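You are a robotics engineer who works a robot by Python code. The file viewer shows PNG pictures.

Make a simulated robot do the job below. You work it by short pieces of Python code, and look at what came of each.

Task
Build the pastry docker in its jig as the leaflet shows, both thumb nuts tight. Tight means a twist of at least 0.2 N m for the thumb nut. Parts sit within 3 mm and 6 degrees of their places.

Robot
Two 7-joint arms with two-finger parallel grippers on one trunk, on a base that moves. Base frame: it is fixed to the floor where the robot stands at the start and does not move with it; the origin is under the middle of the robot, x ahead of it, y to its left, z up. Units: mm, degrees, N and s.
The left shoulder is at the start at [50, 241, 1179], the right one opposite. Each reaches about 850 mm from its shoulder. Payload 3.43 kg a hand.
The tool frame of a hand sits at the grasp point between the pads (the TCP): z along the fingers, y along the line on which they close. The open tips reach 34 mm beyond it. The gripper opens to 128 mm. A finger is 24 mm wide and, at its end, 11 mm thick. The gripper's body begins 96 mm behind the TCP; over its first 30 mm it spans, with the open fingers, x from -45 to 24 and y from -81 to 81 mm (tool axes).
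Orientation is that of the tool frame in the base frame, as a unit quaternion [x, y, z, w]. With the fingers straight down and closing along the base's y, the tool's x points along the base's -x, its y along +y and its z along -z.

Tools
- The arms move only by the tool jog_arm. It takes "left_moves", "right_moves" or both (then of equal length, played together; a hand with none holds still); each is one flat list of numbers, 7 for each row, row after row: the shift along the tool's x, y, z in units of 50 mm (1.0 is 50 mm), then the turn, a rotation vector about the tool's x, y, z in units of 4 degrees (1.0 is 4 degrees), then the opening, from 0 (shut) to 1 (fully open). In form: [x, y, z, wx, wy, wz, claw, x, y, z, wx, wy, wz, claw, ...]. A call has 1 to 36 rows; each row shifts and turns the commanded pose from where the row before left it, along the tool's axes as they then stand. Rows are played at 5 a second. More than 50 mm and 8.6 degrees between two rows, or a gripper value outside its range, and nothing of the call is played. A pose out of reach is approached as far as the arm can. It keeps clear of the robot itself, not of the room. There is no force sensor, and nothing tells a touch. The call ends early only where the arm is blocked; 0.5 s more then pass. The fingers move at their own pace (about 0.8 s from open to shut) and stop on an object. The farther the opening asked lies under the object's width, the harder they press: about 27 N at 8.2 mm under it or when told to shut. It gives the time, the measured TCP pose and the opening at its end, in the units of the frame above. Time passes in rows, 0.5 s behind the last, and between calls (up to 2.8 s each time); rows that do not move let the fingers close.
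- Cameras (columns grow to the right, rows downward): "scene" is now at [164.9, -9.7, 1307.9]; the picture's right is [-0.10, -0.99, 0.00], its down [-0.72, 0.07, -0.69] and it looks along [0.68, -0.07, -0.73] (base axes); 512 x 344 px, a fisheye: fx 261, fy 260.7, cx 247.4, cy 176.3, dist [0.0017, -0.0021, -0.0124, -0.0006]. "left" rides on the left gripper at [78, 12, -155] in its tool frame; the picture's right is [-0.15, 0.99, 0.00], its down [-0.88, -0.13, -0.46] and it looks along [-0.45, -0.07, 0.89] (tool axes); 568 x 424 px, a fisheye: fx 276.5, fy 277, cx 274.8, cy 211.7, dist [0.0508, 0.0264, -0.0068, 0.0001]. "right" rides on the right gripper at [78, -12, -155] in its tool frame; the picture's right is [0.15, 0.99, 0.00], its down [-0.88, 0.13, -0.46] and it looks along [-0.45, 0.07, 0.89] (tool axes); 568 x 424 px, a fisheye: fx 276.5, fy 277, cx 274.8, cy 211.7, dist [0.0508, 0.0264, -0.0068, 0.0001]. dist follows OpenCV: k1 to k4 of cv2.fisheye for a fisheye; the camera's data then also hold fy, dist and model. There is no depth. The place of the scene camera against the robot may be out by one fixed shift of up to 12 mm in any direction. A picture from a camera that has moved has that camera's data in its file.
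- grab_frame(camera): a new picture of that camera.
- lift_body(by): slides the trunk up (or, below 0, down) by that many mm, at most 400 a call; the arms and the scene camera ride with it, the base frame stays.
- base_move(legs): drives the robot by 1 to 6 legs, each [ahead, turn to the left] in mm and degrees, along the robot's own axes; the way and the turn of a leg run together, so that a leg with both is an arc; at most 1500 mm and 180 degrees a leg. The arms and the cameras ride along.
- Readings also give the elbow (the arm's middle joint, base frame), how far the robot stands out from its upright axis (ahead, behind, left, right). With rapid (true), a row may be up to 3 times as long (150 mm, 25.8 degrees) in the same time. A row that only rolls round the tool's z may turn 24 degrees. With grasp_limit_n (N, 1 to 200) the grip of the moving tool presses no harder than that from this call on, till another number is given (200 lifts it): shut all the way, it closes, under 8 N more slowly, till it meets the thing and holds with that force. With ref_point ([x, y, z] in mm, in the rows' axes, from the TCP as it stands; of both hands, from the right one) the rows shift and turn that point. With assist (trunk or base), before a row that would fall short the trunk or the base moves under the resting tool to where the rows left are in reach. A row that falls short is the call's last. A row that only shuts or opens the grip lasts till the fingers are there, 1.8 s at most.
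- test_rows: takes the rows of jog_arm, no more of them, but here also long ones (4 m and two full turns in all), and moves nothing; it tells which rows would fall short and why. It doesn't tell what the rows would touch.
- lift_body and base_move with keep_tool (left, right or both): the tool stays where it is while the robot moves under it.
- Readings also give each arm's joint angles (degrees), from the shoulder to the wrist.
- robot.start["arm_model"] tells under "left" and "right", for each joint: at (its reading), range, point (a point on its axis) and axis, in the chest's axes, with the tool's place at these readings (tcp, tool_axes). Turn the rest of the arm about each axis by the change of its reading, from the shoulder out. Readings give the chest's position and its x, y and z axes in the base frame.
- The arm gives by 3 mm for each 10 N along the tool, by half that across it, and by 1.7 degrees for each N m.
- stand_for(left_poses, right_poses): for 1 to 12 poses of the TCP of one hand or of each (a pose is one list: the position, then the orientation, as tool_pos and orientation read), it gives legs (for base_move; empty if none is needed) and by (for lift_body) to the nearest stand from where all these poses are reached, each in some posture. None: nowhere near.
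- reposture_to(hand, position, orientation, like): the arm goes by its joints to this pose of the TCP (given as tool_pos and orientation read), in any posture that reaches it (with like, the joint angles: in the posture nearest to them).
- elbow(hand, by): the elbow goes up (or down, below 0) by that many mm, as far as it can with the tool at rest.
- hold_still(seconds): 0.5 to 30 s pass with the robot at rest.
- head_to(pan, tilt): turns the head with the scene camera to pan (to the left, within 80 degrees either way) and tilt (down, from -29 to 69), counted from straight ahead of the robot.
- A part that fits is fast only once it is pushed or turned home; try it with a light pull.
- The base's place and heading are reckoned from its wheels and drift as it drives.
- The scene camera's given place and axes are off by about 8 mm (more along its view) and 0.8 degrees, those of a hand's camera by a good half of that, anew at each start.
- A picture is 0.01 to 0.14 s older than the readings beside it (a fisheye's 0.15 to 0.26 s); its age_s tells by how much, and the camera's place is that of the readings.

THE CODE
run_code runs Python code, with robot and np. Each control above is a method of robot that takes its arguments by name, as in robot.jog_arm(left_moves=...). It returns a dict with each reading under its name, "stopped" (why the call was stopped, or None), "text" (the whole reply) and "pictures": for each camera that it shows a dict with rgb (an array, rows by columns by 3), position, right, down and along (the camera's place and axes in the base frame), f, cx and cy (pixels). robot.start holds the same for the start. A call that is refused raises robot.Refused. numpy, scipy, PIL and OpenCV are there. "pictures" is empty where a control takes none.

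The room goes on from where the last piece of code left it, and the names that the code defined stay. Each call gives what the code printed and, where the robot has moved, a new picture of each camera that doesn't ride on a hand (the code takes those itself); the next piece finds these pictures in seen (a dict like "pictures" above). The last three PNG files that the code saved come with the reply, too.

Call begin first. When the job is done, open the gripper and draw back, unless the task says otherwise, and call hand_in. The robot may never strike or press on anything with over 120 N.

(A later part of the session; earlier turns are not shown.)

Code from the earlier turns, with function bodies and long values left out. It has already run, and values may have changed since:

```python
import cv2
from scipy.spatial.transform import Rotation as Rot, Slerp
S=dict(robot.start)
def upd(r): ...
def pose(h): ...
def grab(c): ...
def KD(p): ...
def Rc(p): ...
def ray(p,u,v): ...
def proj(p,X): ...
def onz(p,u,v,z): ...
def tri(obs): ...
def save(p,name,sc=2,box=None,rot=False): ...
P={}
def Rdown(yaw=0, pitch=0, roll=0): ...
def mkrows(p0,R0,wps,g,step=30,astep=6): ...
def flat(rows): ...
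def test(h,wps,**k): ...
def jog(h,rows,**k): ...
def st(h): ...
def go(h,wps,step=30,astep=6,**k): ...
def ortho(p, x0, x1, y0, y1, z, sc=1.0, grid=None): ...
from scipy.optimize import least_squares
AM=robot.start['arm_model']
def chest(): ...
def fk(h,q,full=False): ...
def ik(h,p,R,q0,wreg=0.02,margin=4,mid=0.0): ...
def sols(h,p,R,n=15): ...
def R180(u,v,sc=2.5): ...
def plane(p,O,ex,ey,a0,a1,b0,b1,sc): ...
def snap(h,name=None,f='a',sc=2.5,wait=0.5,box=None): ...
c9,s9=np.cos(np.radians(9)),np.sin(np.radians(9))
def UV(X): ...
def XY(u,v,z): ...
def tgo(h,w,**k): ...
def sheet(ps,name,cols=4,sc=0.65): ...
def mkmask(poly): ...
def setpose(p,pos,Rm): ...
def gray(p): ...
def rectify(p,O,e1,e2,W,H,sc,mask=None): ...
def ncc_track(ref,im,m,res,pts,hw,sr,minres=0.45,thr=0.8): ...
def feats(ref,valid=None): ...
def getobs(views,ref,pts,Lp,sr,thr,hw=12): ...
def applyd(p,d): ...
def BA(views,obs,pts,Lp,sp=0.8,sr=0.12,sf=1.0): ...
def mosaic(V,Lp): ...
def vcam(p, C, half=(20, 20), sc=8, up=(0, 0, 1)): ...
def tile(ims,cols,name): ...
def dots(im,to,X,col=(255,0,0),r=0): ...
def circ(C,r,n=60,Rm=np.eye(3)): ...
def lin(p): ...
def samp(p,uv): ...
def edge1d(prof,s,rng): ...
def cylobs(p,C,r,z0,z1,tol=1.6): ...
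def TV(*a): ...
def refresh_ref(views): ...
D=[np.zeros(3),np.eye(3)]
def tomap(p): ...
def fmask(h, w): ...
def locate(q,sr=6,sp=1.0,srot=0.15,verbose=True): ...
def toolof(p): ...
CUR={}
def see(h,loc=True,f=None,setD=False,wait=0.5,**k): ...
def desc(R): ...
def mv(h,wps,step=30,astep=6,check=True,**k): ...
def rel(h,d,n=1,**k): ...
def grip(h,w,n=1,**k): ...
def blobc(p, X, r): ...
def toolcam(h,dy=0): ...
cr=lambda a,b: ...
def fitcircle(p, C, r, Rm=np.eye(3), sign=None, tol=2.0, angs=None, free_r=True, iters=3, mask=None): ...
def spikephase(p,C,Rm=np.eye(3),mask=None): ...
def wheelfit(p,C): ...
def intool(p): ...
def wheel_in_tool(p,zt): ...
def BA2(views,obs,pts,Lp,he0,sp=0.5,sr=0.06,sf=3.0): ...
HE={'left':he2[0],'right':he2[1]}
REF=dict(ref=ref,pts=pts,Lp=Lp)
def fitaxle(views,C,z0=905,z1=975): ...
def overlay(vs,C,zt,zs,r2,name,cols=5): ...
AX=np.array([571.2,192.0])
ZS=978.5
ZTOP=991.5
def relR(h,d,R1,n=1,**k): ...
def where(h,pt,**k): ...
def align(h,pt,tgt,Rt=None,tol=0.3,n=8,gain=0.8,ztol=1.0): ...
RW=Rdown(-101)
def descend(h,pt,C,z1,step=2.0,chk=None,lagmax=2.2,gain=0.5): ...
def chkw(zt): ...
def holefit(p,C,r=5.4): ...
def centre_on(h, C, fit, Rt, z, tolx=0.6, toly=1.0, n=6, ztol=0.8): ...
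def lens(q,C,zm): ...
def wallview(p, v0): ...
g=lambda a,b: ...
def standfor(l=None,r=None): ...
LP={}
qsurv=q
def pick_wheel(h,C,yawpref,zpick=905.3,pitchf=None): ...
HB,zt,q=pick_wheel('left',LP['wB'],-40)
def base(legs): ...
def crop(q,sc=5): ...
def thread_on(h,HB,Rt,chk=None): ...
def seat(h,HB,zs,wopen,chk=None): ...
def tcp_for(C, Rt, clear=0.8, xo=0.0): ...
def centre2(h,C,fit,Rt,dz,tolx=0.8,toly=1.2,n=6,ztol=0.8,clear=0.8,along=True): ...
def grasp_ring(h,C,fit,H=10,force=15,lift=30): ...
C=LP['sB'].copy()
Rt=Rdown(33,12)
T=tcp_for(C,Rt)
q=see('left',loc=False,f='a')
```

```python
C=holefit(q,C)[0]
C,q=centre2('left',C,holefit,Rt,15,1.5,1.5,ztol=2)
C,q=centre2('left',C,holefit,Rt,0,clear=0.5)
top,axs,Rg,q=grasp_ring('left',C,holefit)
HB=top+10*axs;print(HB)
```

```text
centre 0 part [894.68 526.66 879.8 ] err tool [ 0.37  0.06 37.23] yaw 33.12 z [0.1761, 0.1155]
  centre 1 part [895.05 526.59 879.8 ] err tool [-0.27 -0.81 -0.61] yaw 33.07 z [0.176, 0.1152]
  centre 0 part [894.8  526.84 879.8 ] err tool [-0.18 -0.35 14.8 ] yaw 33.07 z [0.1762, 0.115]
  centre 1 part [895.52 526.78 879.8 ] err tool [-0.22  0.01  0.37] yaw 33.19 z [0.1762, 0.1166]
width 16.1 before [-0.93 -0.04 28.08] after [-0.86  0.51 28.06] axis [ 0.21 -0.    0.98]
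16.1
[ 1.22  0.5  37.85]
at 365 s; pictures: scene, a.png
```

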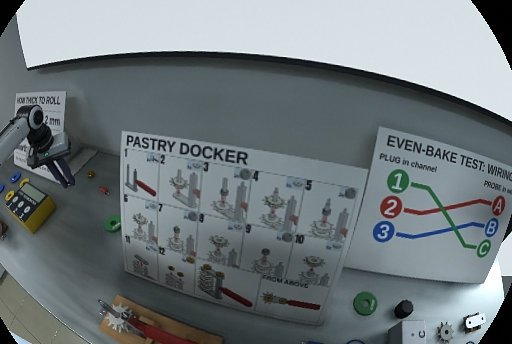

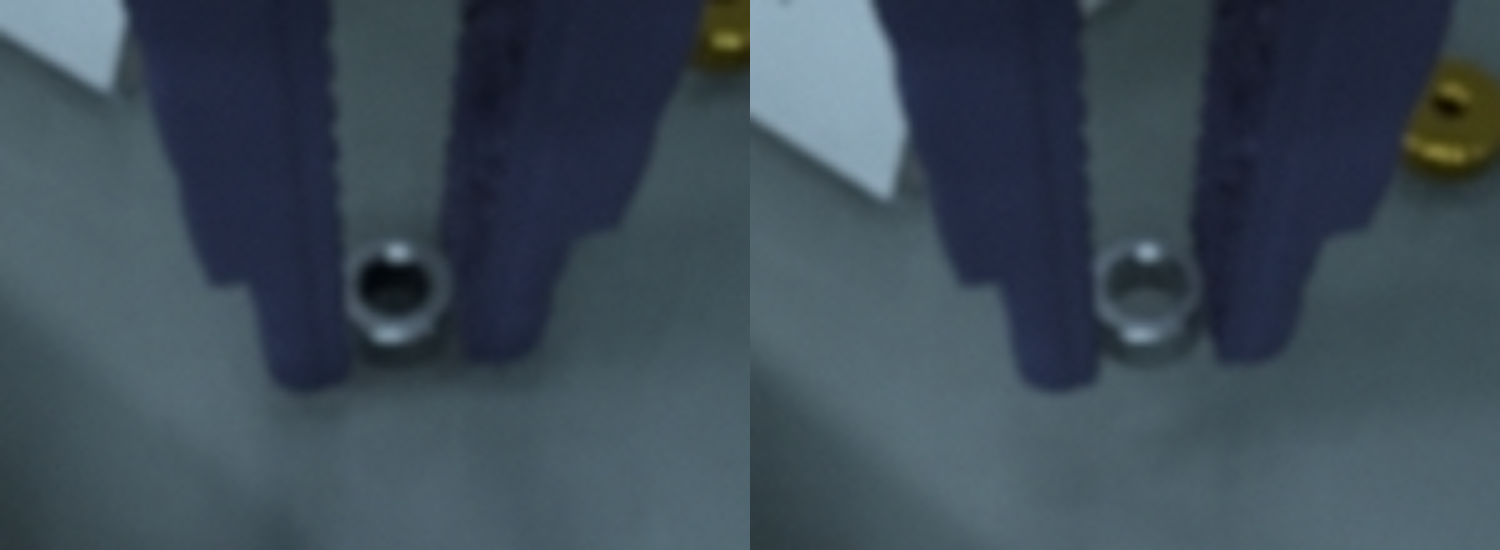

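```python
def reyaw(Rg,yaw):
    m=Rg.as_matrix();y0=np.degrees(np.arctan2(-m[0,1],m[1,1]));return Rot.from_euler('z',yaw-y0,degrees=True)*Rg
def over_axle(h,HB,Ri,dz=20): return np.array([*AX,ZTOP+dz])-Ri.apply(HB)
HB[1]=0.35
Ri=reyaw(Rg,-101)
mv('left',[(CUR['left'][0]+[-20,-15,70],None),(XY(690,500,1060),reyaw(Rg,-30))])
base([[-110,0]]);q=see('left',loc=False)
mv('left',[(over_axle('left',HB,Ri,25),Ri)])
lag=thread_on('left',HB,Ri)
```

```text
base [203.1, -31.6, -9.4] [202.88   2.18   0.  ] 1230.7
locate n 44 err 0.05 tip shift [-0.06  1.14 -0.68] sd [0.08 0.1  0.12] rot [ 0.01  0.28 -0.21]
D [-1.46  0.2  -0.68] 0.23
  align 0 err [ -0.88   1.45 -17.72] ang 0.47 n 44
  align 1 err [ 0.4  -0.42 -0.54] ang 0.14 n 44
  align 0 err [  0.36  -0.36 -15.54] ang 0.12 n 44
  align 1 err [1.1  0.04 0.19] ang 0.12 n 35
  align 2 err [-1.02 -0.27  0.03] ang 0.11 n 36
  align 3 err [ 0.08 -0.05  0.06] ang 0.11 n 35
  cmd 979.0 at [  0.14   0.06 978.79] n 35  16.1
  cmd 976.6 at [  0.     0.08 976.72] n 33  16.1
  cmd 974.2 at [ -0.26   0.48 974.84] n 33  16.1
  cmd 971.8 at [  0.05   0.41 971.  ] n 33  16.1
  cmd 971.5 at [  0.12   0.41 971.1 ] n 33  16.1
at 384 s; pictures: scene, a.png
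```

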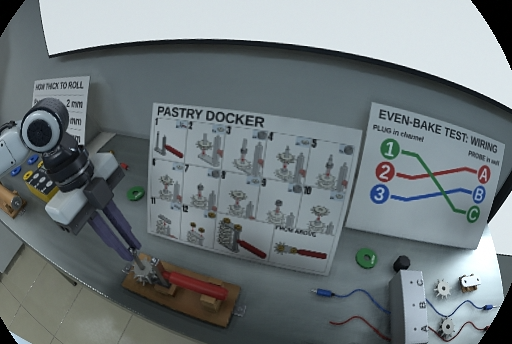

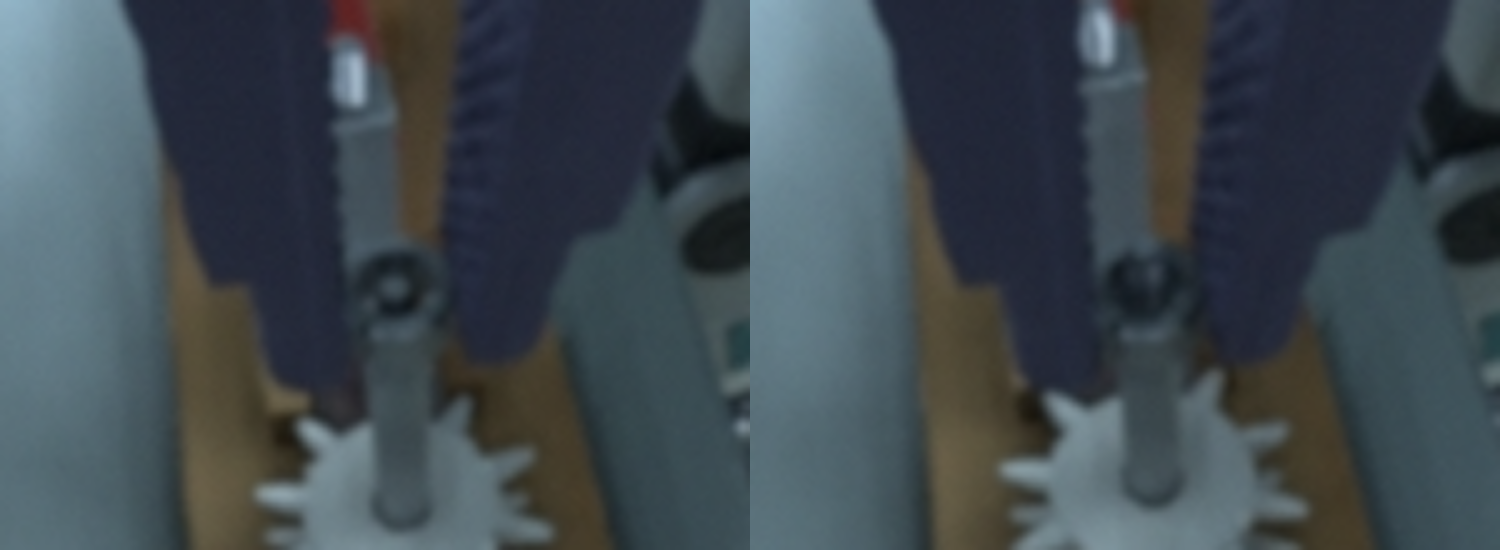

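```python
D[0][2]=0
z,q=seat('left',HB,915,30)
```

```text
cmd 959.1 at [  0.37   0.33 959.75] n 27  16.1
  cmd 947.1 at [ -0.44   0.34 947.38] n 22  16.1
  cmd 935.1 at [  0.16  -0.47 935.35] n 21  16.1
  cmd 923.1 at [  0.43  -0.35 923.65] n 20  16.1
  cmd 919.5 at [  0.38  -0.4  919.69] n 19  16.1
  cmd 918.2 at [  0.3    0.32 919.03] n 19  16.1
  cmd 916.7 at [ -0.49   0.03 918.12] n 19  16.1
  cmd 915.2 at [ -0.46   0.2  915.87] n 19  16.1
  cmd 913.7 at [ -0.44   0.1  915.48] n 19  16.1
LAG
stopped at 915.4818200783467
30.3
locate n 44 err 0.06 tip shift [ 0.14 -1.21 -0.56] sd [0.08 0.09 0.12] rot [-0.02  0.06 -0.08]
at 399 s; pictures: scene, b.png
```

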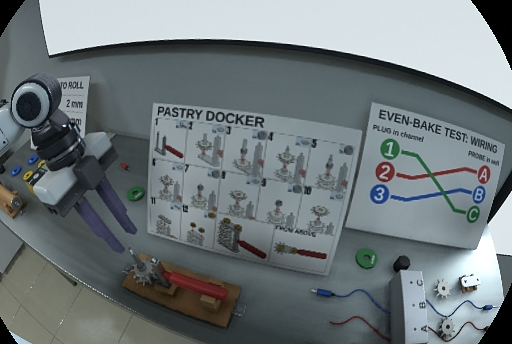

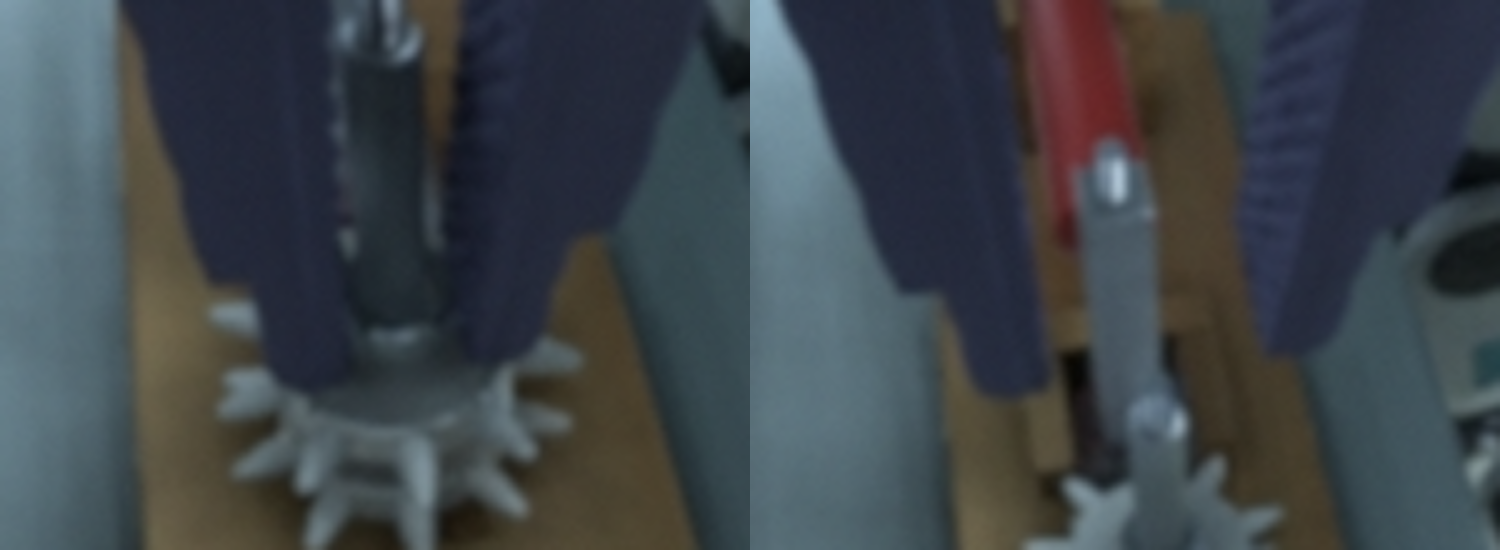

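```python
mv('left',[(XY(620,330,1110),Rdown(-9,0))]);st('left')
r=upd(robot.elbow(hand='left',by=150));st('left')
upd(robot.head_to(pan=50,tilt=10));upd(robot.hold_still(seconds=0.5));s=grab('scene')
pos,Rm,J=fk('left',S['left_joint angles'],True)
im=cv2.resize(s['rgb'],None,fx=3,fy=3,interpolation=cv2.INTER_CUBIC)
def pl(X,col): 
    uv=((proj(s,X)+.5)*3-.5).round().astype(np.int32);cv2.polylines(im,[uv],False,col,1)
def cap(a,b,r,col):
    t=np.linspace(0,1,20)[:,None];X=a+(b-a)*t;n=np.cross(b-a,X-s['position']);n/=np.linalg.norm(n,axis=1,keepdims=True)
    pl(X,col);pl(X+r*n,col);pl(X-r*n,col)
cap(J[3],J[5],45,(255,0,0));cap(J[5],pos,45,(255,255,0))
print([np.linalg.norm(J[i+1]-J[i]).round(0) for i in range(6)],np.linalg.norm(J[5]-J[3]),np.linalg.norm(J[3]-J[1]))
save(im,'a',1)
```

```text
left pos [ 666.7  227.4 1112.1] x [-0.988, 0.157, 0.006] z [-0.006, 0.004, -1.0] w 30.3 q [95.5, 63.7, -73.5, 105.8, 98.7, -110.3, 44.1] elb [487.6, 438.5, 1243.5] t 402.8
left pos [ 665.7  225.7 1111. ] x [-0.987, 0.159, 0.006] z [-0.006, 0.002, -1.0] w 30.3 q [150.8, 52.1, -146.4, 105.9, 121.1, -80.5, 33.5] elb [435.3, 414.0, 1387.2] t 404.8
[np.float64(64.0), np.float64(93.0), np.float64(218.0), np.float64(98.0), np.float64(204.0), np.float64(55.0)] 300.5735608661022 310.6607275808233
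at 407 s; pictures: scene, a.png
```

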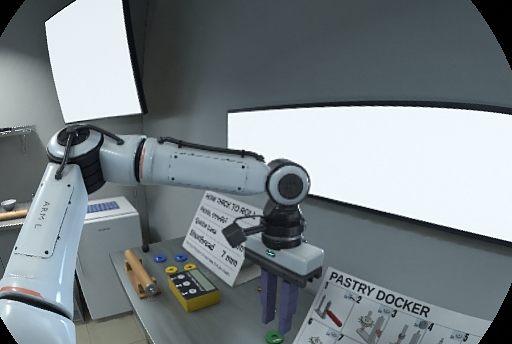

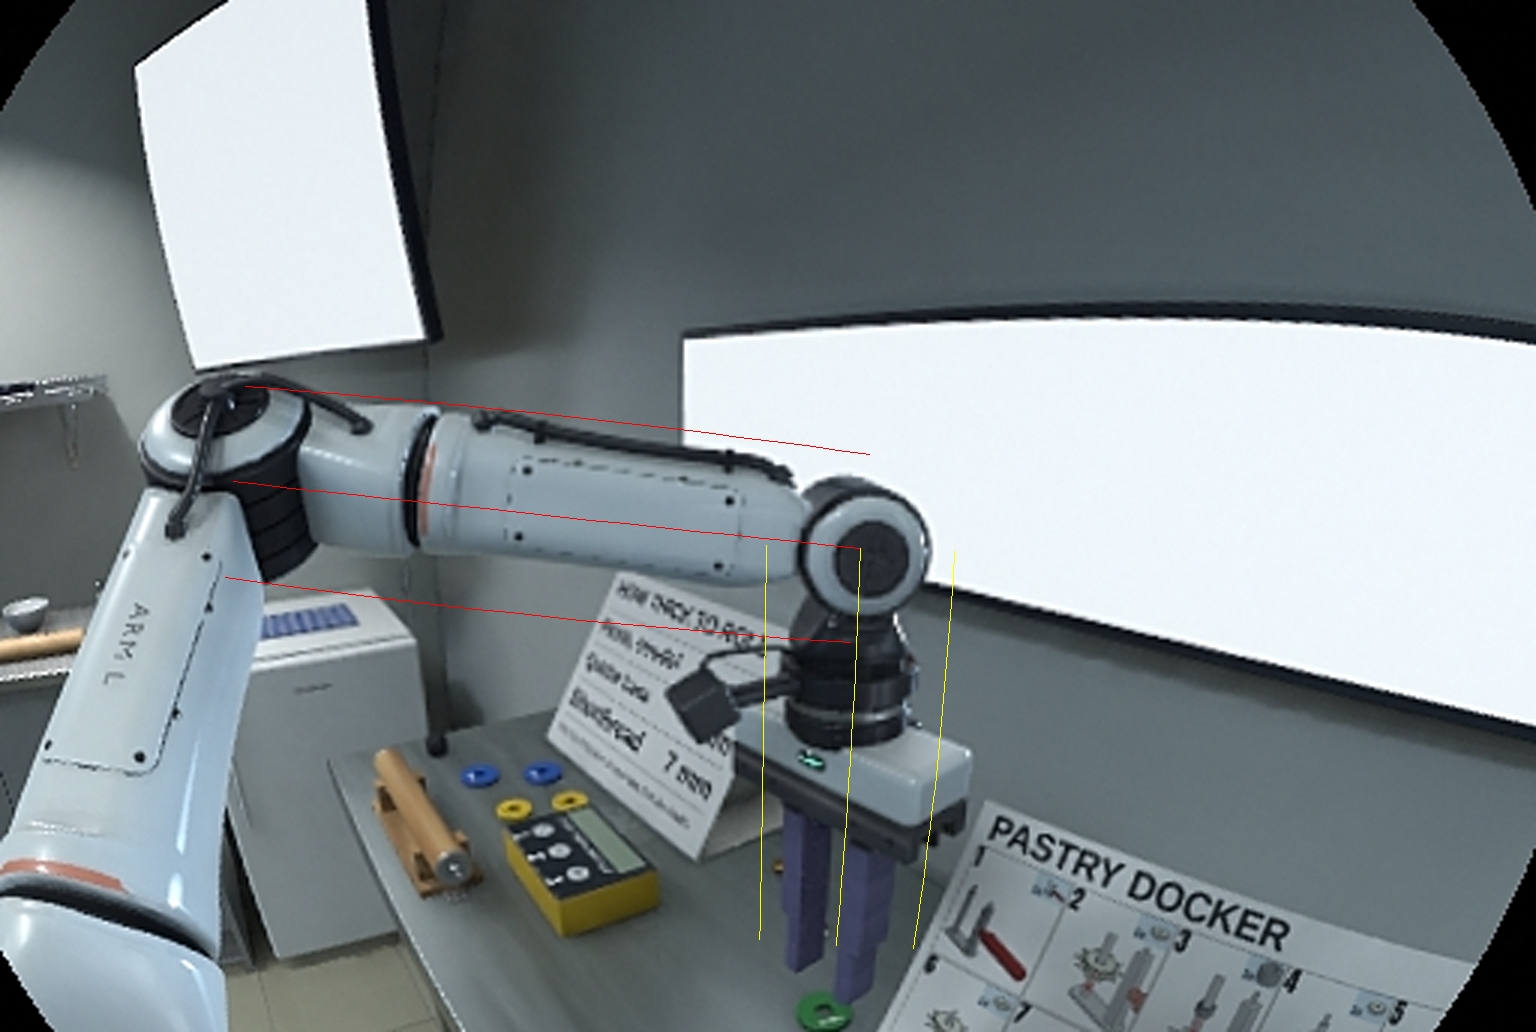

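```python
def cal(p): return applyd(p,HE[p['h']])
l2,l3=cal(P['l2']),cal(P['l3'])
def uzline(obs):
    A=[];b=[]
    for p,u,v in obs:
        d=UV(ray(p,u,v));o=UV(p['position']);n=np.array([-d[2],d[0]]);n/=np.linalg.norm(n);A.append(n);b.append(n@o[[0,2]])
    x=np.linalg.lstsq(np.array(A),np.array(b),rcond=None)[0];return x,np.array(A)@x-b
print('frame low',uzline([(l2,*R180(200,675)),(l2,*R180(800,437)),(l3,*R180(200,598)),(P['s2'],640/2.5,140/2.5),(s,1200/3,652/3)]))
print('frame top',uzline([(l2,*R180(200,642)),(l2,*R180(800,411)),(l3,*R180(200,558)),(P['s2'],640/2.5,127/2.5),(s,1200/3,634/3)]))
print('TL',tri([(l2,*R180(1040,968)),(l3,*R180(1006,725)),(s,985/3,799/3)]))
O,e1,e2=REF['Lp']
for p,u,v in [(l2,*R180(1040,968)),(l3,*R180(1006,725)),(l2,*R180(1240,488))]:
    n=np.cross(e1,e2);d=ray(p,u,v);print(UV(p['position']+d*((O-p['position'])@n)/(d@n)))
print(UV(O),UV(e1),UV(e2))
for n,p,u,v,z in [('sC',l3,858,707,880),('sD',l3,939,632,880),('sC',l2,871,888,880),('sD',l2,965,799,880),('wE',l3,773,864,880),('nut2',l3,784,1023,880),('edge',l3,748,762,870),('edge',l3,415,1055,870),('edge',l2,800,905,870),('strut',l3,945,858,872),('edge',qsurv,180,568,870)]:
    X=onz(p,*R180(u,v),z);print(n,X,UV(X))
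    if n in('sC','sD','wE'):LP[n]=X
```

```text
frame low (array([ 959.73, 1224.79]), array([-2.18,  4.23, -0.67,  3.09, -4.45]))
frame top (array([ 949.12, 1239.88]), array([ 0.69,  3.66, -0.97,  3.54, -6.91]))
TL (array([ 832.74,  212.55, 1139.57]), [array([ 0.6, -1.5]), array([-0.6,  0.6]), array([ 0.2, -0.1])])
[ 789.39  338.74 1139.26]
[ 789.45  340.87 1139.35]
[ 784.53  -83.97 1133.43]
[636.33 326.89 873.97] [-0. -1. -0.] [ 0.5  -0.    0.87]
sC [961.97  19.93 880.  ] [947.   170.17 880.  ]
sD [930.48 -95.36 880.  ] [933.94  51.38 880.  ]
sC [961.8   18.39 880.  ] [947.08 168.63 880.  ]
sD [928.27 -96.77 880.  ] [931.98  49.64 880.  ]
wE [953.86 177.86 880.  ] [914.29 324.89 880.  ]
nut2 [892.95 271.19 880.  ] [839.53 407.54 880.  ]
edge [1018.82  103.97  870.  ] [990.02 262.07 870.  ]
edge [1076.23  419.76  870.  ] [997.31 582.95 870.  ]
edge [1004.67   48.37  870.  ] [984.73 204.94 870.  ]
strut [849.62 116.06 872.  ] [821.   247.54 872.  ]
edge [1089.4   460.05  870.  ] [1004.02  624.81  870.  ]
at 407 s; pictures: none, as the robot has not moved
```

```python
r5=cal(dict(P['r5'],h='right'))
for u,v in[(1200,897),(1410,899)]: print('skirting foot',UV(onz(r5,*R180(u,v),0)))
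for u,v in[(940,420),(1005,380)]: print('skirting foot h1',UV(onz(P['h1'],u/2.5,v/2.5,0)))
q=see('left',verbose=True)
mv('left',[(XY(620,480,1090),Rdown(-9,0))]);st('left')
upd(robot.head_to(pan=20,tilt=35))
base([[135,0]]);q=see('left',loc=False)
mv('left',[(XY(830,500,1060),Rdown(-50,20))]);st('left');w1=see('left',loc=False,f='a')
mv('left',[(XY(890,480,1000),Rdown(-80,25))]);st('left');w2=see('left',loc=False,f='b')
```

```text
skirting foot [  921.89 -1299.71     0.  ]
skirting foot [  893.08 -1904.48     0.  ]
skirting foot h1 [  929.73 -1787.05     0.  ]
skirting foot h1 [  931.99 -2263.34     0.  ]
locate n 30 err 0.1 tip shift [ 0.3   0.34 -0.99] sd [0.25 0.17 0.27] rot [0.1  0.11 0.03]
left pos [ 689.   376.  1087.8] x [-0.987, 0.159, -0.002] z [0.002, -0.002, -1.0] w 30.3 q [133.3, 76.2, -123.6, 93.2, 100.1, -98.1, 14.8] elb [412.0, 478.6, 1280.5] t 409.3
STOPPED stopped in leg 1: the robot was blocked (the scanner: something stands in the base's way); the commanded pose is now the measured one time_s: 416.3
left_tool_pos: [808.4, 358.4, 1088.5]
left_orientation: [0.08, 0.997, -0.001, 0.001]
left_grip_width: 30.3
left_joint angles: [133.3, 76.1, -123.5, 93.0, 100.1, -98.2, 14.7]
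left_elbow: [530.2, 460.7, 1277.1]
right_tool_pos: [611.5, -522.2, 1179.4]
right_orientation: [0.075, 0.973, -0.016, 0.217]
right_grip_width: 128.0
right_joint angles: [153.8, 93.9, -113.9, 123.2, 96.4, -103.5, 30.2]
right_elbow: [286.3, -605.3, 1215.9]
trunk travel left (down, up): [-395.0, 6.0]
robot x, y, heading: [321.7, -52.2, -9.2]
stands out: [461.0, 280.0, 597.0, 613.0]
chest position: [322.5, -49.9, 
base [321.7, -52.2, -9.2] [324.43   0.06   0.  ] 1223.1
left pos [ 899.9  363.2 1059.3] x [-0.601, 0.72, -0.347] z [0.224, -0.265, -0.938] w 30.3 q [119.4, 74.1, -118.0, 76.0, 110.7, -77.0, -42.1] elb [547.9, 452.5, 1267.5] t 418.9
left pos [ 955.5  330.9 1000.7] x [-0.15, 0.894, -0.422] z [0.066, -0.417, -0.906] w 30.3 q [98.4, 52.7, -113.8, 39.8, 131.7, -82.4, -89.6] elb [643.6, 381.8, 1244.2] t 421.1
at 422 s; pictures: scene, a.png, b.png
```

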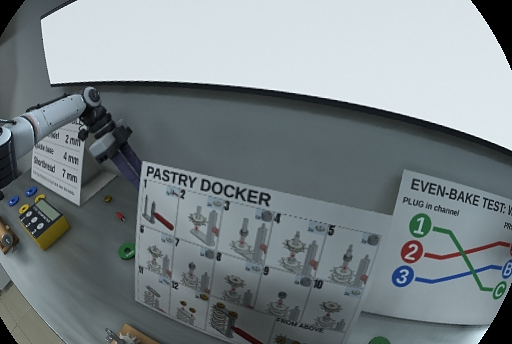

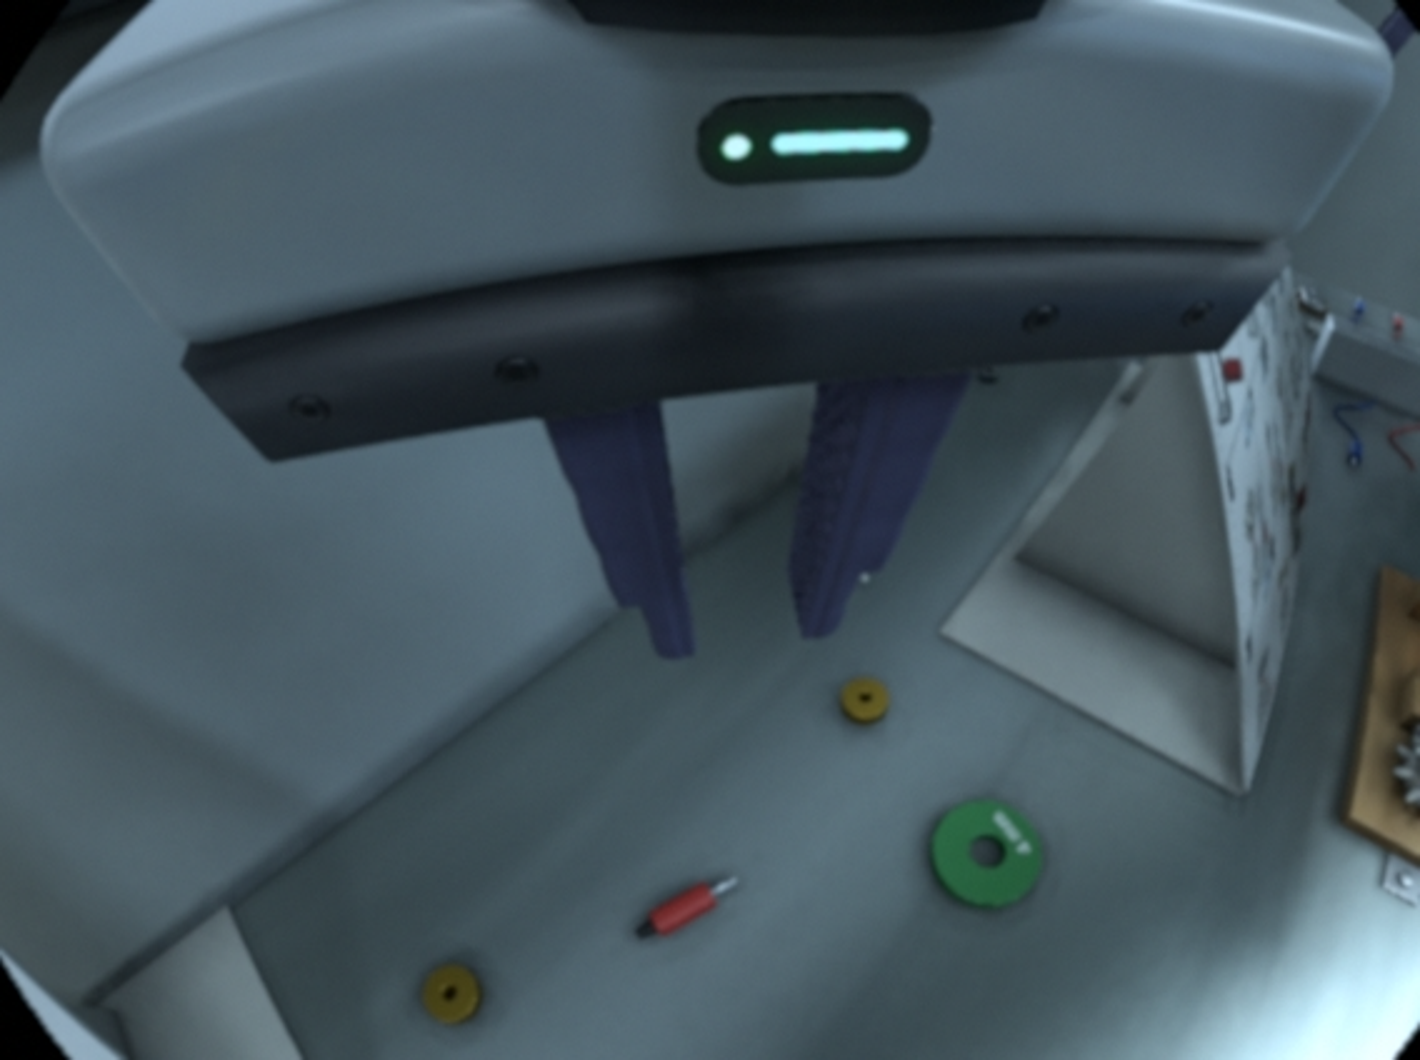

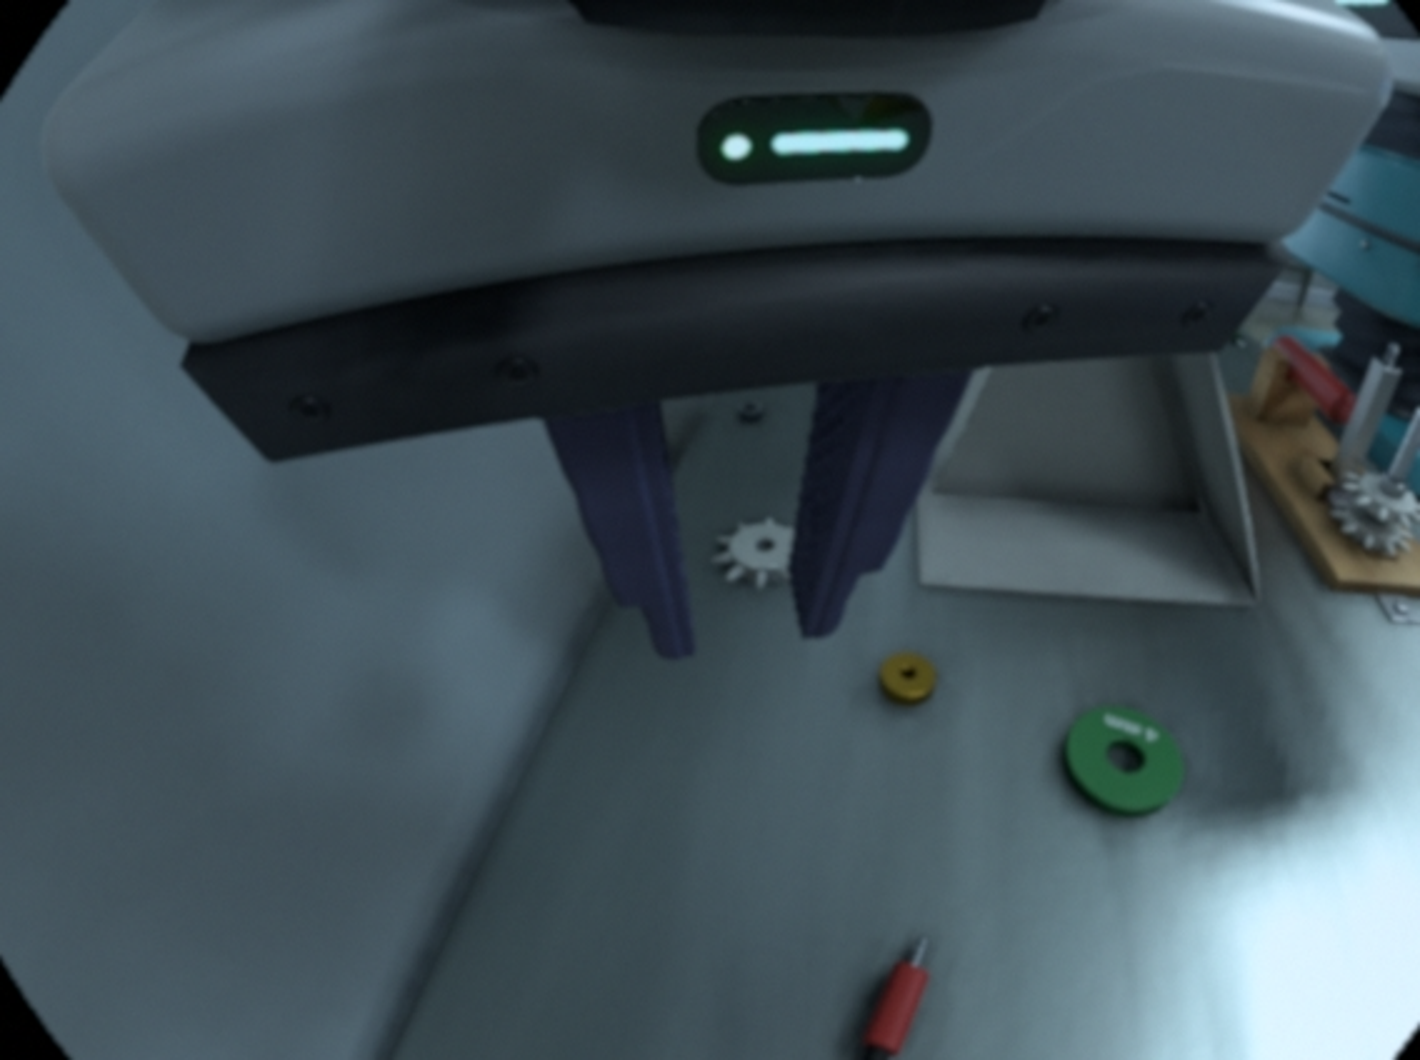

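```python
def wall_u(v): return 984+0.033*(v-200)
def UVn(X): X=np.asarray(X,float);return np.stack([X[...,0]*c9-X[...,1]*s9,X[...,0]*s9+X[...,1]*c9,X[...,2]],-1)
def d_leaf(U):
    a=np.array([637.,874]);e=np.array([152.5,265.4]);L=np.linalg.norm(e);e=e/L;n=np.array([e[1],-e[0]])
    w=U[...,[0,2]]-a;s=w@e;t=w@n
    return np.sqrt(np.maximum(np.maximum(-s,s-L),0)**2+np.maximum(np.maximum(-t,t-6),0)**2+np.maximum(np.maximum(-86-U[...,1],U[...,1]-343),0)**2)
def d_panel(U):
    return np.hypot(np.maximum(wall_u(U[...,1])-45-U[...,0],0),np.maximum(1215-U[...,2],0))
def d_sign(U):
    a=np.array([812.,872]);e=np.array([0.5,0.866]);n=np.array([e[1],-e[0]]);w=U[...,[0,2]]-a;s=w@e;t=w@n
    return np.sqrt(np.maximum(np.maximum(-s,s-320),0)**2+np.maximum(np.maximum(-t,t-6),0)**2+np.maximum(722-U[...,1],0)**2)
def clearance(h,q,w=None):
    pos,Rm,J=fk(h,q,True);m=lambda X:UVn(np.asarray(X)@D[1].T+D[0]);t=np.linspace(0,1,25)[:,None]
    w=S[h+'_grip_width'] if w is None else w
    parts={'fore':(m(J[3]+(J[5]-J[3])*t),32),'wrist':(m(J[5]+(pos-135*Rm[:,2]-J[5])*t),36),
           'body':(m(pos+np.array([[x,y,z] for x in np.linspace(-45,24,4) for y in np.linspace(-85,85,9) for z in(-96,-115,-138)])@Rm.T),0),
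           'cam':(m(pos+np.array([[82,13 if h=='left' else -13,-168],[55,8,-180]])@Rm.T),27),
           'fing':(m(pos+np.array([[x,y*(w/2+18),z] for x in(-12,12) for y in(-1,1) for z in(34,-30,-96)])@Rm.T),0)}
    out={}
    for k,(U,r) in parts.items():
        for nm,d in(('leaf',d_leaf(U)),('wall',wall_u(U[:,1])-U[:,0]),('panel',d_panel(U)),('sign',d_sign(U))):
            c=d.min()-r
            if c<45: out[k+'-'+nm]=int(round(c))
    return out
def toodo(p,R): return D[1].T@(np.array(p)-D[0]),Rot.from_matrix(D[1].T)*R
def ik_elbow(h,p,R,q0,ez):
    p,R=toodo(p,R);rg=np.array(AM[h]['range']);Rm=R.as_matrix();q0=np.clip(q0,rg[:,0]+1.1,rg[:,1]-1.1)
    def f(q):
        a,B,J=fk(h,q,True);return np.r_[a-p,200*Rot.from_matrix(Rm.T@B).as_rotvec(),0.03*(J[3][2]-ez),0.001*(q-q0)]
    s=least_squares(f,q0,bounds=(rg[:,0]+1,rg[:,1]-1),max_nfev=80);return s.x,np.linalg.norm(s.fun[:6])
print(clearance('left',S['left_joint angles']))
print('wE',wheelfit(l3,[*LP['wE'][:2],879.8]))
for n,yaw,pit in[('wE',-11,0),('sC',-11,12),('sD',-11,9)]:
    for dz in(0,25):
        Rt=Rdown(yaw,pit);T=tcp_for(LP[n],Rt)+[0,0,dz]
        for ez in(1400,1270,1240):
            q,e=ik_elbow('left',T,Rt,np.array([110,30,-130,50,130,-70,20.]),ez);print(n,dz,q.round(0),round(e,1),UV(fk('left',q,True)[2][3]).round(0),clearance('left',q,30))
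```

```text
{'body-wall': 24}
wE (array([954.91, 177.53, 879.8 ]), np.float64(4.042001298422432), np.float64(12.293845265346265), array([954.64, 177.62, 879.8 ]), np.float64(19.848887247910277))
wE 0 [ 105.   26. -146.   58.  133.  -60.   11.] 0.1 [ 654.  368. 1280.] {'fore-leaf': 28, 'fore-wall': 42, 'wrist-wall': 38, 'wrist-panel': 43, 'body-wall': 29, 'cam-leaf': 37}
wE 0 [ 103.   29. -139.   58.  126.  -62.   13.] 0.0 [ 651.  378. 1270.] {'fore-leaf': 24, 'fore-wall': 42, 'wrist-wall': 38, 'wrist-panel': 43, 'body-wall': 29, 'cam-leaf': 37}
wE 0 [  96.   34. -121.   58.  110.  -69.   17.] 0.0 [ 644.  398. 1240.] {'fore-leaf': 14, 'fore-wall': 42, 'wrist-wall': 38, 'wrist-panel': 43, 'body-wall': 29, 'cam-leaf': 37}
wE 25 [ 108.   27. -146.   60.  133.  -62.   11.] 0.1 [ 649.  370. 1295.] {'fore-wall': 42, 'fore-panel': 24, 'wrist-wall': 38, 'wrist-panel': 20, 'body-wall': 29, 'cam-leaf': 25}
wE 25 [ 103.   32. -131.   60.  119.  -68.   16.] 0.0 [ 644.  392. 1270.] {'fore-leaf': 38, 'fore-wall': 42, 'fore-panel': 24, 'wrist-wall': 38, 'wrist-panel': 20, 'body-wall': 29, 'cam-leaf': 25}
wE 25 [  96.   36. -114.   60.  105.  -75.   19.] 0.0 [ 638.  407. 1240.] {'fore-leaf': 28, 'fore-wall': 42, 'fore-panel': 24, 'wrist-wall': 38, 'wrist-panel': 20, 'body-wall': 29, 'cam-leaf': 25}
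sC 0 [ 108.   11. -146.   68.  126.  -44.   36.] 0.1 [ 673.  290. 1301.] {'fore-leaf': 27, 'wrist-wall': 35, 'body-wall': 18, 'cam-leaf': 41, 'fing-wall': 24}
sC 0 [ 102.   18. -130.   68.  108.  -53.   41.] 0.0 [ 672.  322. 1270.] {'fore-leaf': 19, 'wrist-wall': 35, 'body-wall': 18, 'cam-leaf': 41, 'fing-wall': 24}
sC 0 [  95.   22. -117.   68.   96.  -60.   43.] 0.0 [ 670.  340. 1240.] {'fore-leaf': 9, 'wrist-wall': 35, 'body-wall': 18, 'cam-leaf': 41, 'fing-wall': 24}
sC 25 [ 111.   12. -146.   69.  127.  -46.   35.] 0.1 [ 668.  292. 1317.] {'fore-leaf': 44, 'fore-panel': 38, 'wrist-wall': 35, 'wrist-panel': 34, 'body-wall': 18, 'cam-leaf': 28, 'fing-wall': 24}
sC 25 [ 102.   21. -123.   69.  103.  -58.   42.] 0.0 [ 668.  335. 1270.] {'fore-leaf': 33, 'fore-panel': 38, 'wrist-wall': 35, 'wrist-panel': 34, 'body-wall': 18, 'cam-leaf': 28, 'fing-wall': 24}
sC 25 [  95.   24. -111.   69.   93.  -65.   43.] 0.0 [ 667.  349. 1240.] {'fore-leaf': 23, 'fore-panel': 38, 'wrist-wall': 35, 'wrist-panel': 34, 'body-wall': 18, 'cam-leaf': 28, 'fing-wall': 24}
sD 0 [ 105.   -6. -146.   56.  135.  -51.   40.] 0.2 [ 677.  199. 1286.] {'fore-leaf': 25, 'wrist-wall': 37, 'body-wall': 22, 'cam-leaf': 33, 'fing-wall': 35}
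sD 0 [ 102.   -1. -135.   56.  122.  -55.   44.] 0.0 [ 682.  219. 1270.] {'fore-leaf': 21, 'wrist-wall': 37, 'body-wall': 22, 'cam-leaf': 33, 'fing-wall': 35}
sD 0 [  95.    4. -120.   56.  105.  -63.   48.] 0.0 [ 686.  243. 1240.] {'fore-leaf': 13, 'wrist-wall': 37, 'body-wall': 22, 'cam-leaf': 33, 'fing-wall': 35}
sD 25 [ 109.   -5. -146.   58.  137.  -52.   39.] 0.1 [ 673.  200. 1304.] {'fore-leaf': 43, 'fore-panel': 35, 'wrist-wall': 37, 'wrist-panel': 31, 'body-wall': 22, 'cam-leaf': 21, 'fing-wall': 35}
sD 25 [ 101.    2. -126.   58.  114.  -61.   46.] 0.0 [ 683.  237. 1270.] {'fore-leaf': 36, 'fore-panel': 35, 'wrist-wall': 37, 'wrist-panel': 31, 'body-wall': 22, 'cam-leaf': 21, 'fing-wall': 35}
sD 25 [  95.    6. -112.   58.   99.  -68.   49.] 0.0 [ 686.  253. 1240.] {'fore-leaf': 26, 'fore-panel': 35, 'wrist-wall': 37, 'wrist-panel': 31, 'body-wall': 22, 'cam-leaf': 21, 'fing-wall': 35}
at 422 s; pictures: none, as the robot has not moved
```

```python
def up(h='left',goal=1400):
    z=S[h+'_elbow'][2];q=S[h+'_joint angles'];p,R=CUR[h]
    qq,e=ik_elbow(h,p,R,np.array(q),1400);zmax=fk(h,qq,True)[2][3][2]
    if z<min(goal,zmax-12): upd(robot.elbow(hand=h,by=float(min(goal,zmax-3)-z)))
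def gmv(h,tgt,Rt,seg=25,minc=8,elb=True,step=12):
    p0,R0=CUR[h];tgt=np.array(tgt,float);rv=(R0.inv()*Rt).as_rotvec()
    n=max(1,int(np.ceil(max(np.linalg.norm(tgt-p0)/seg,np.degrees(np.linalg.norm(rv))/15))))
    for i in range(1,n+1):
        p=p0+(tgt-p0)*i/n;R=R0*Rot.from_rotvec(rv*i/n)
        if elb: up(h)
        ez=S[h+'_elbow'][2]+0.5*(p[2]-CUR[h][0][2])-20
        q,e=ik_elbow(h,p,R,np.array(S[h+'_joint angles']),ez);c=clearance(h,q)
        if e>2 or (c and min(c.values())<minc): print('GUARD',UV(p),e,c);raise RuntimeError('guard')
        z0=S[h+'_elbow'][2];r=mv(h,[(p,R)],step=step)
        c=clearance(h,S[h+'_joint angles']);print('  ',UV(p).round(0),'elb',z0,'->',S[h+'_elbow'][2],'chest',S['chest position'][2],{k:v for k,v in c.items() if v<30})
        if r['stopped']: raise RuntimeError('stopped')
gmv('left',XY(870,490,990),Rdown(-24,3),elb=False)
gmv('left',XY(905,470,935),Rdown(-24,3),elb=False)
q=see('left',loc=False)
gmv('left',XY(910,327,932),Rdown(-24,3))
q=see('left',loc=False,f='a');print(wheelfit(q,[*LP['wE'][:2],879.8]))
```

```text
[885. 483. 997.] elb 1242.6 -> 1258.2 chest 1222.7 {'body-wall': 29}
   [880. 485. 995.] elb 1258.2 -> 1267.2 chest 1222.6 {}
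   [875. 488. 992.] elb 1267.2 -> 1268.9 chest 1225.5 {}
   [870. 490. 990.] elb 1268.9 -> 1271.8 chest 1226.6 {}
   [882. 483. 972.] elb 1271.8 -> 1262.7 chest 1226.6 {}
   [893. 477. 953.] elb 1262.7 -> 1254.0 chest 1226.6 {}
   [905. 470. 935.] elb 1254.0 -> 1239.8 chest 1226.6 {}
   [906. 445. 935.] elb 1278.0 -> 1280.1 chest 1227.5 {'body-wall': 29}
   [907. 421. 934.] elb 1280.1 -> 1280.2 chest 1227.5 {'body-wall': 28}
   [908. 398. 934.] elb 1280.2 -> 1275.0 chest 1230.5 {'body-wall': 26}
   [909. 374. 933.] elb 1293.6 -> 1293.8 chest 1231.6 {'body-wall': 24}
   [909. 351. 933.] elb 1293.8 -> 1286.5 chest 1227.0 {'body-wall': 25}
   [910. 327. 932.] elb 1294.9 -> 1295.3 chest 1226.4 {'body-wall': 21, 'cam-leaf': 24}
(array([954.31, 177.78, 879.8 ]), np.float64(5.267192616296025), np.float64(11.778464674813609), array([954.11, 177.72, 879.8 ]), np.float64(19.488523323856043))
at 438 s; pictures: scene, a.png
```

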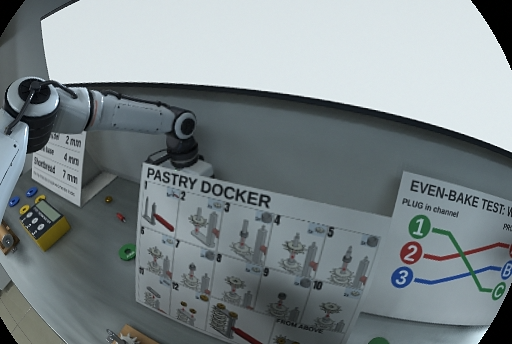

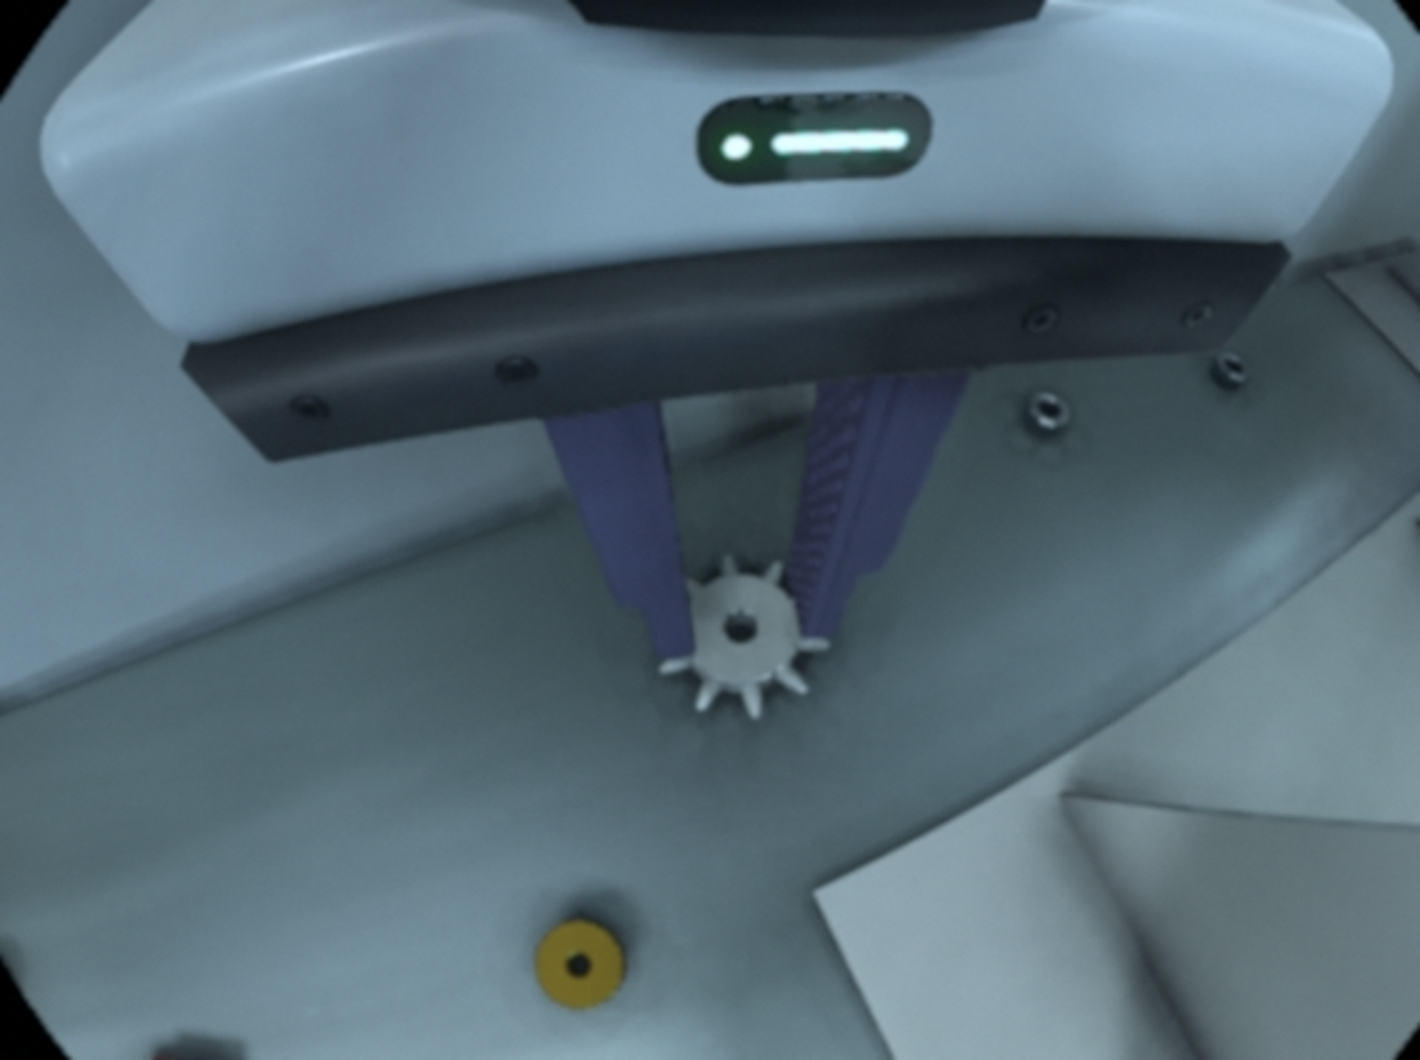

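```python
qE=q
for n,u,v in[('sC',1048,409),('sD',1232,366)]:
    X=onz(q,*R180(u,v),880);print(n,X,UV(X))
for u,v in[(100,680),(500,522)]: print('edge',UV(onz(q,*R180(u,v),870)))
C=wheelfit(q,[*LP['wE'][:2],879.8])[0];Rt=Rdown(-24.2,3)
print(grip('left',72,4))
C,q=centre2('left',C,wheelfit,Rt,13,1.2,1.5,ztol=2);up();print(clearance('left',S['left_joint angles']),wheelfit(q,C)[2])
C,q=centre2('left',C,wheelfit,Rt,0,0.7,1.5,n=7,clear=0.4);print(clearance('left',S['left_joint angles']))
top,axs,Rg,q=grasp_ring('left',C,wheelfit,lift=24)
HB=top+10*axs;print(HB,wheel_in_tool(q,top[2]))
```

```text
sC [963.03  16.69 880.  ] [948.56 167.14 880.  ]
sD [929.43 -99.31 880.  ] [933.52  47.31 880.  ]
edge [996.26 579.87 870.  ]
edge [994.21 389.62 870.  ]
71.9
  centre 0 part [954.3  177.96 879.8 ] err tool [-2.12  0.31 13.26] yaw -24.01 z [0.0467, -0.0217]
  centre 1 part [951.91 178.71 879.8 ] err tool [ 0.43  0.05 -1.47] yaw -24.11 z [0.044, -0.0221]
{'fore-leaf': 33, 'fore-panel': 42, 'wrist-panel': 38, 'body-wall': 17, 'cam-leaf': 33} 11.906316583798501
  centre 0 part [951.96 178.86 879.8 ] err tool [ 0.28 -0.08 12.  ] yaw -24.10 z [0.0447, -0.0225]
  centre 1 part [954.11 180.09 879.8 ] err tool [0.71 0.02 0.96] yaw -24.07 z [0.0452, -0.0194]
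  centre 2 part [952.96 177.9  879.8 ] err tool [-0.55 -0.35 -1.12] yaw -24.02 z [0.0419, -0.0217]
  centre 3 part [953.26 177.54 879.8 ] err tool [-1.25 -0.69  1.89] yaw -24.01 z [0.043, -0.0237]
  centre 4 part [953.35 178.46 879.8 ] err tool [-0.09  0.07 -0.56] yaw -24.06 z [0.0442, -0.022]
{'fore-leaf': 20, 'body-wall': 19, 'cam-leaf': 37}
width 55.0 before [-0.44  0.13 25.32] after [-0.43  0.25 25.32] axis [0.05 0.   1.  ]
55.0
[ 0.06  0.27 35.31] (array([-0.45,  0.28, 25.32]), np.float64(5.413140089840816), np.float64(-0.29394148924728114), array([ 0.23,  0.38, 25.32]), np.float64(19.19363097833204))
at 451 s; pictures: scene, a.png
```

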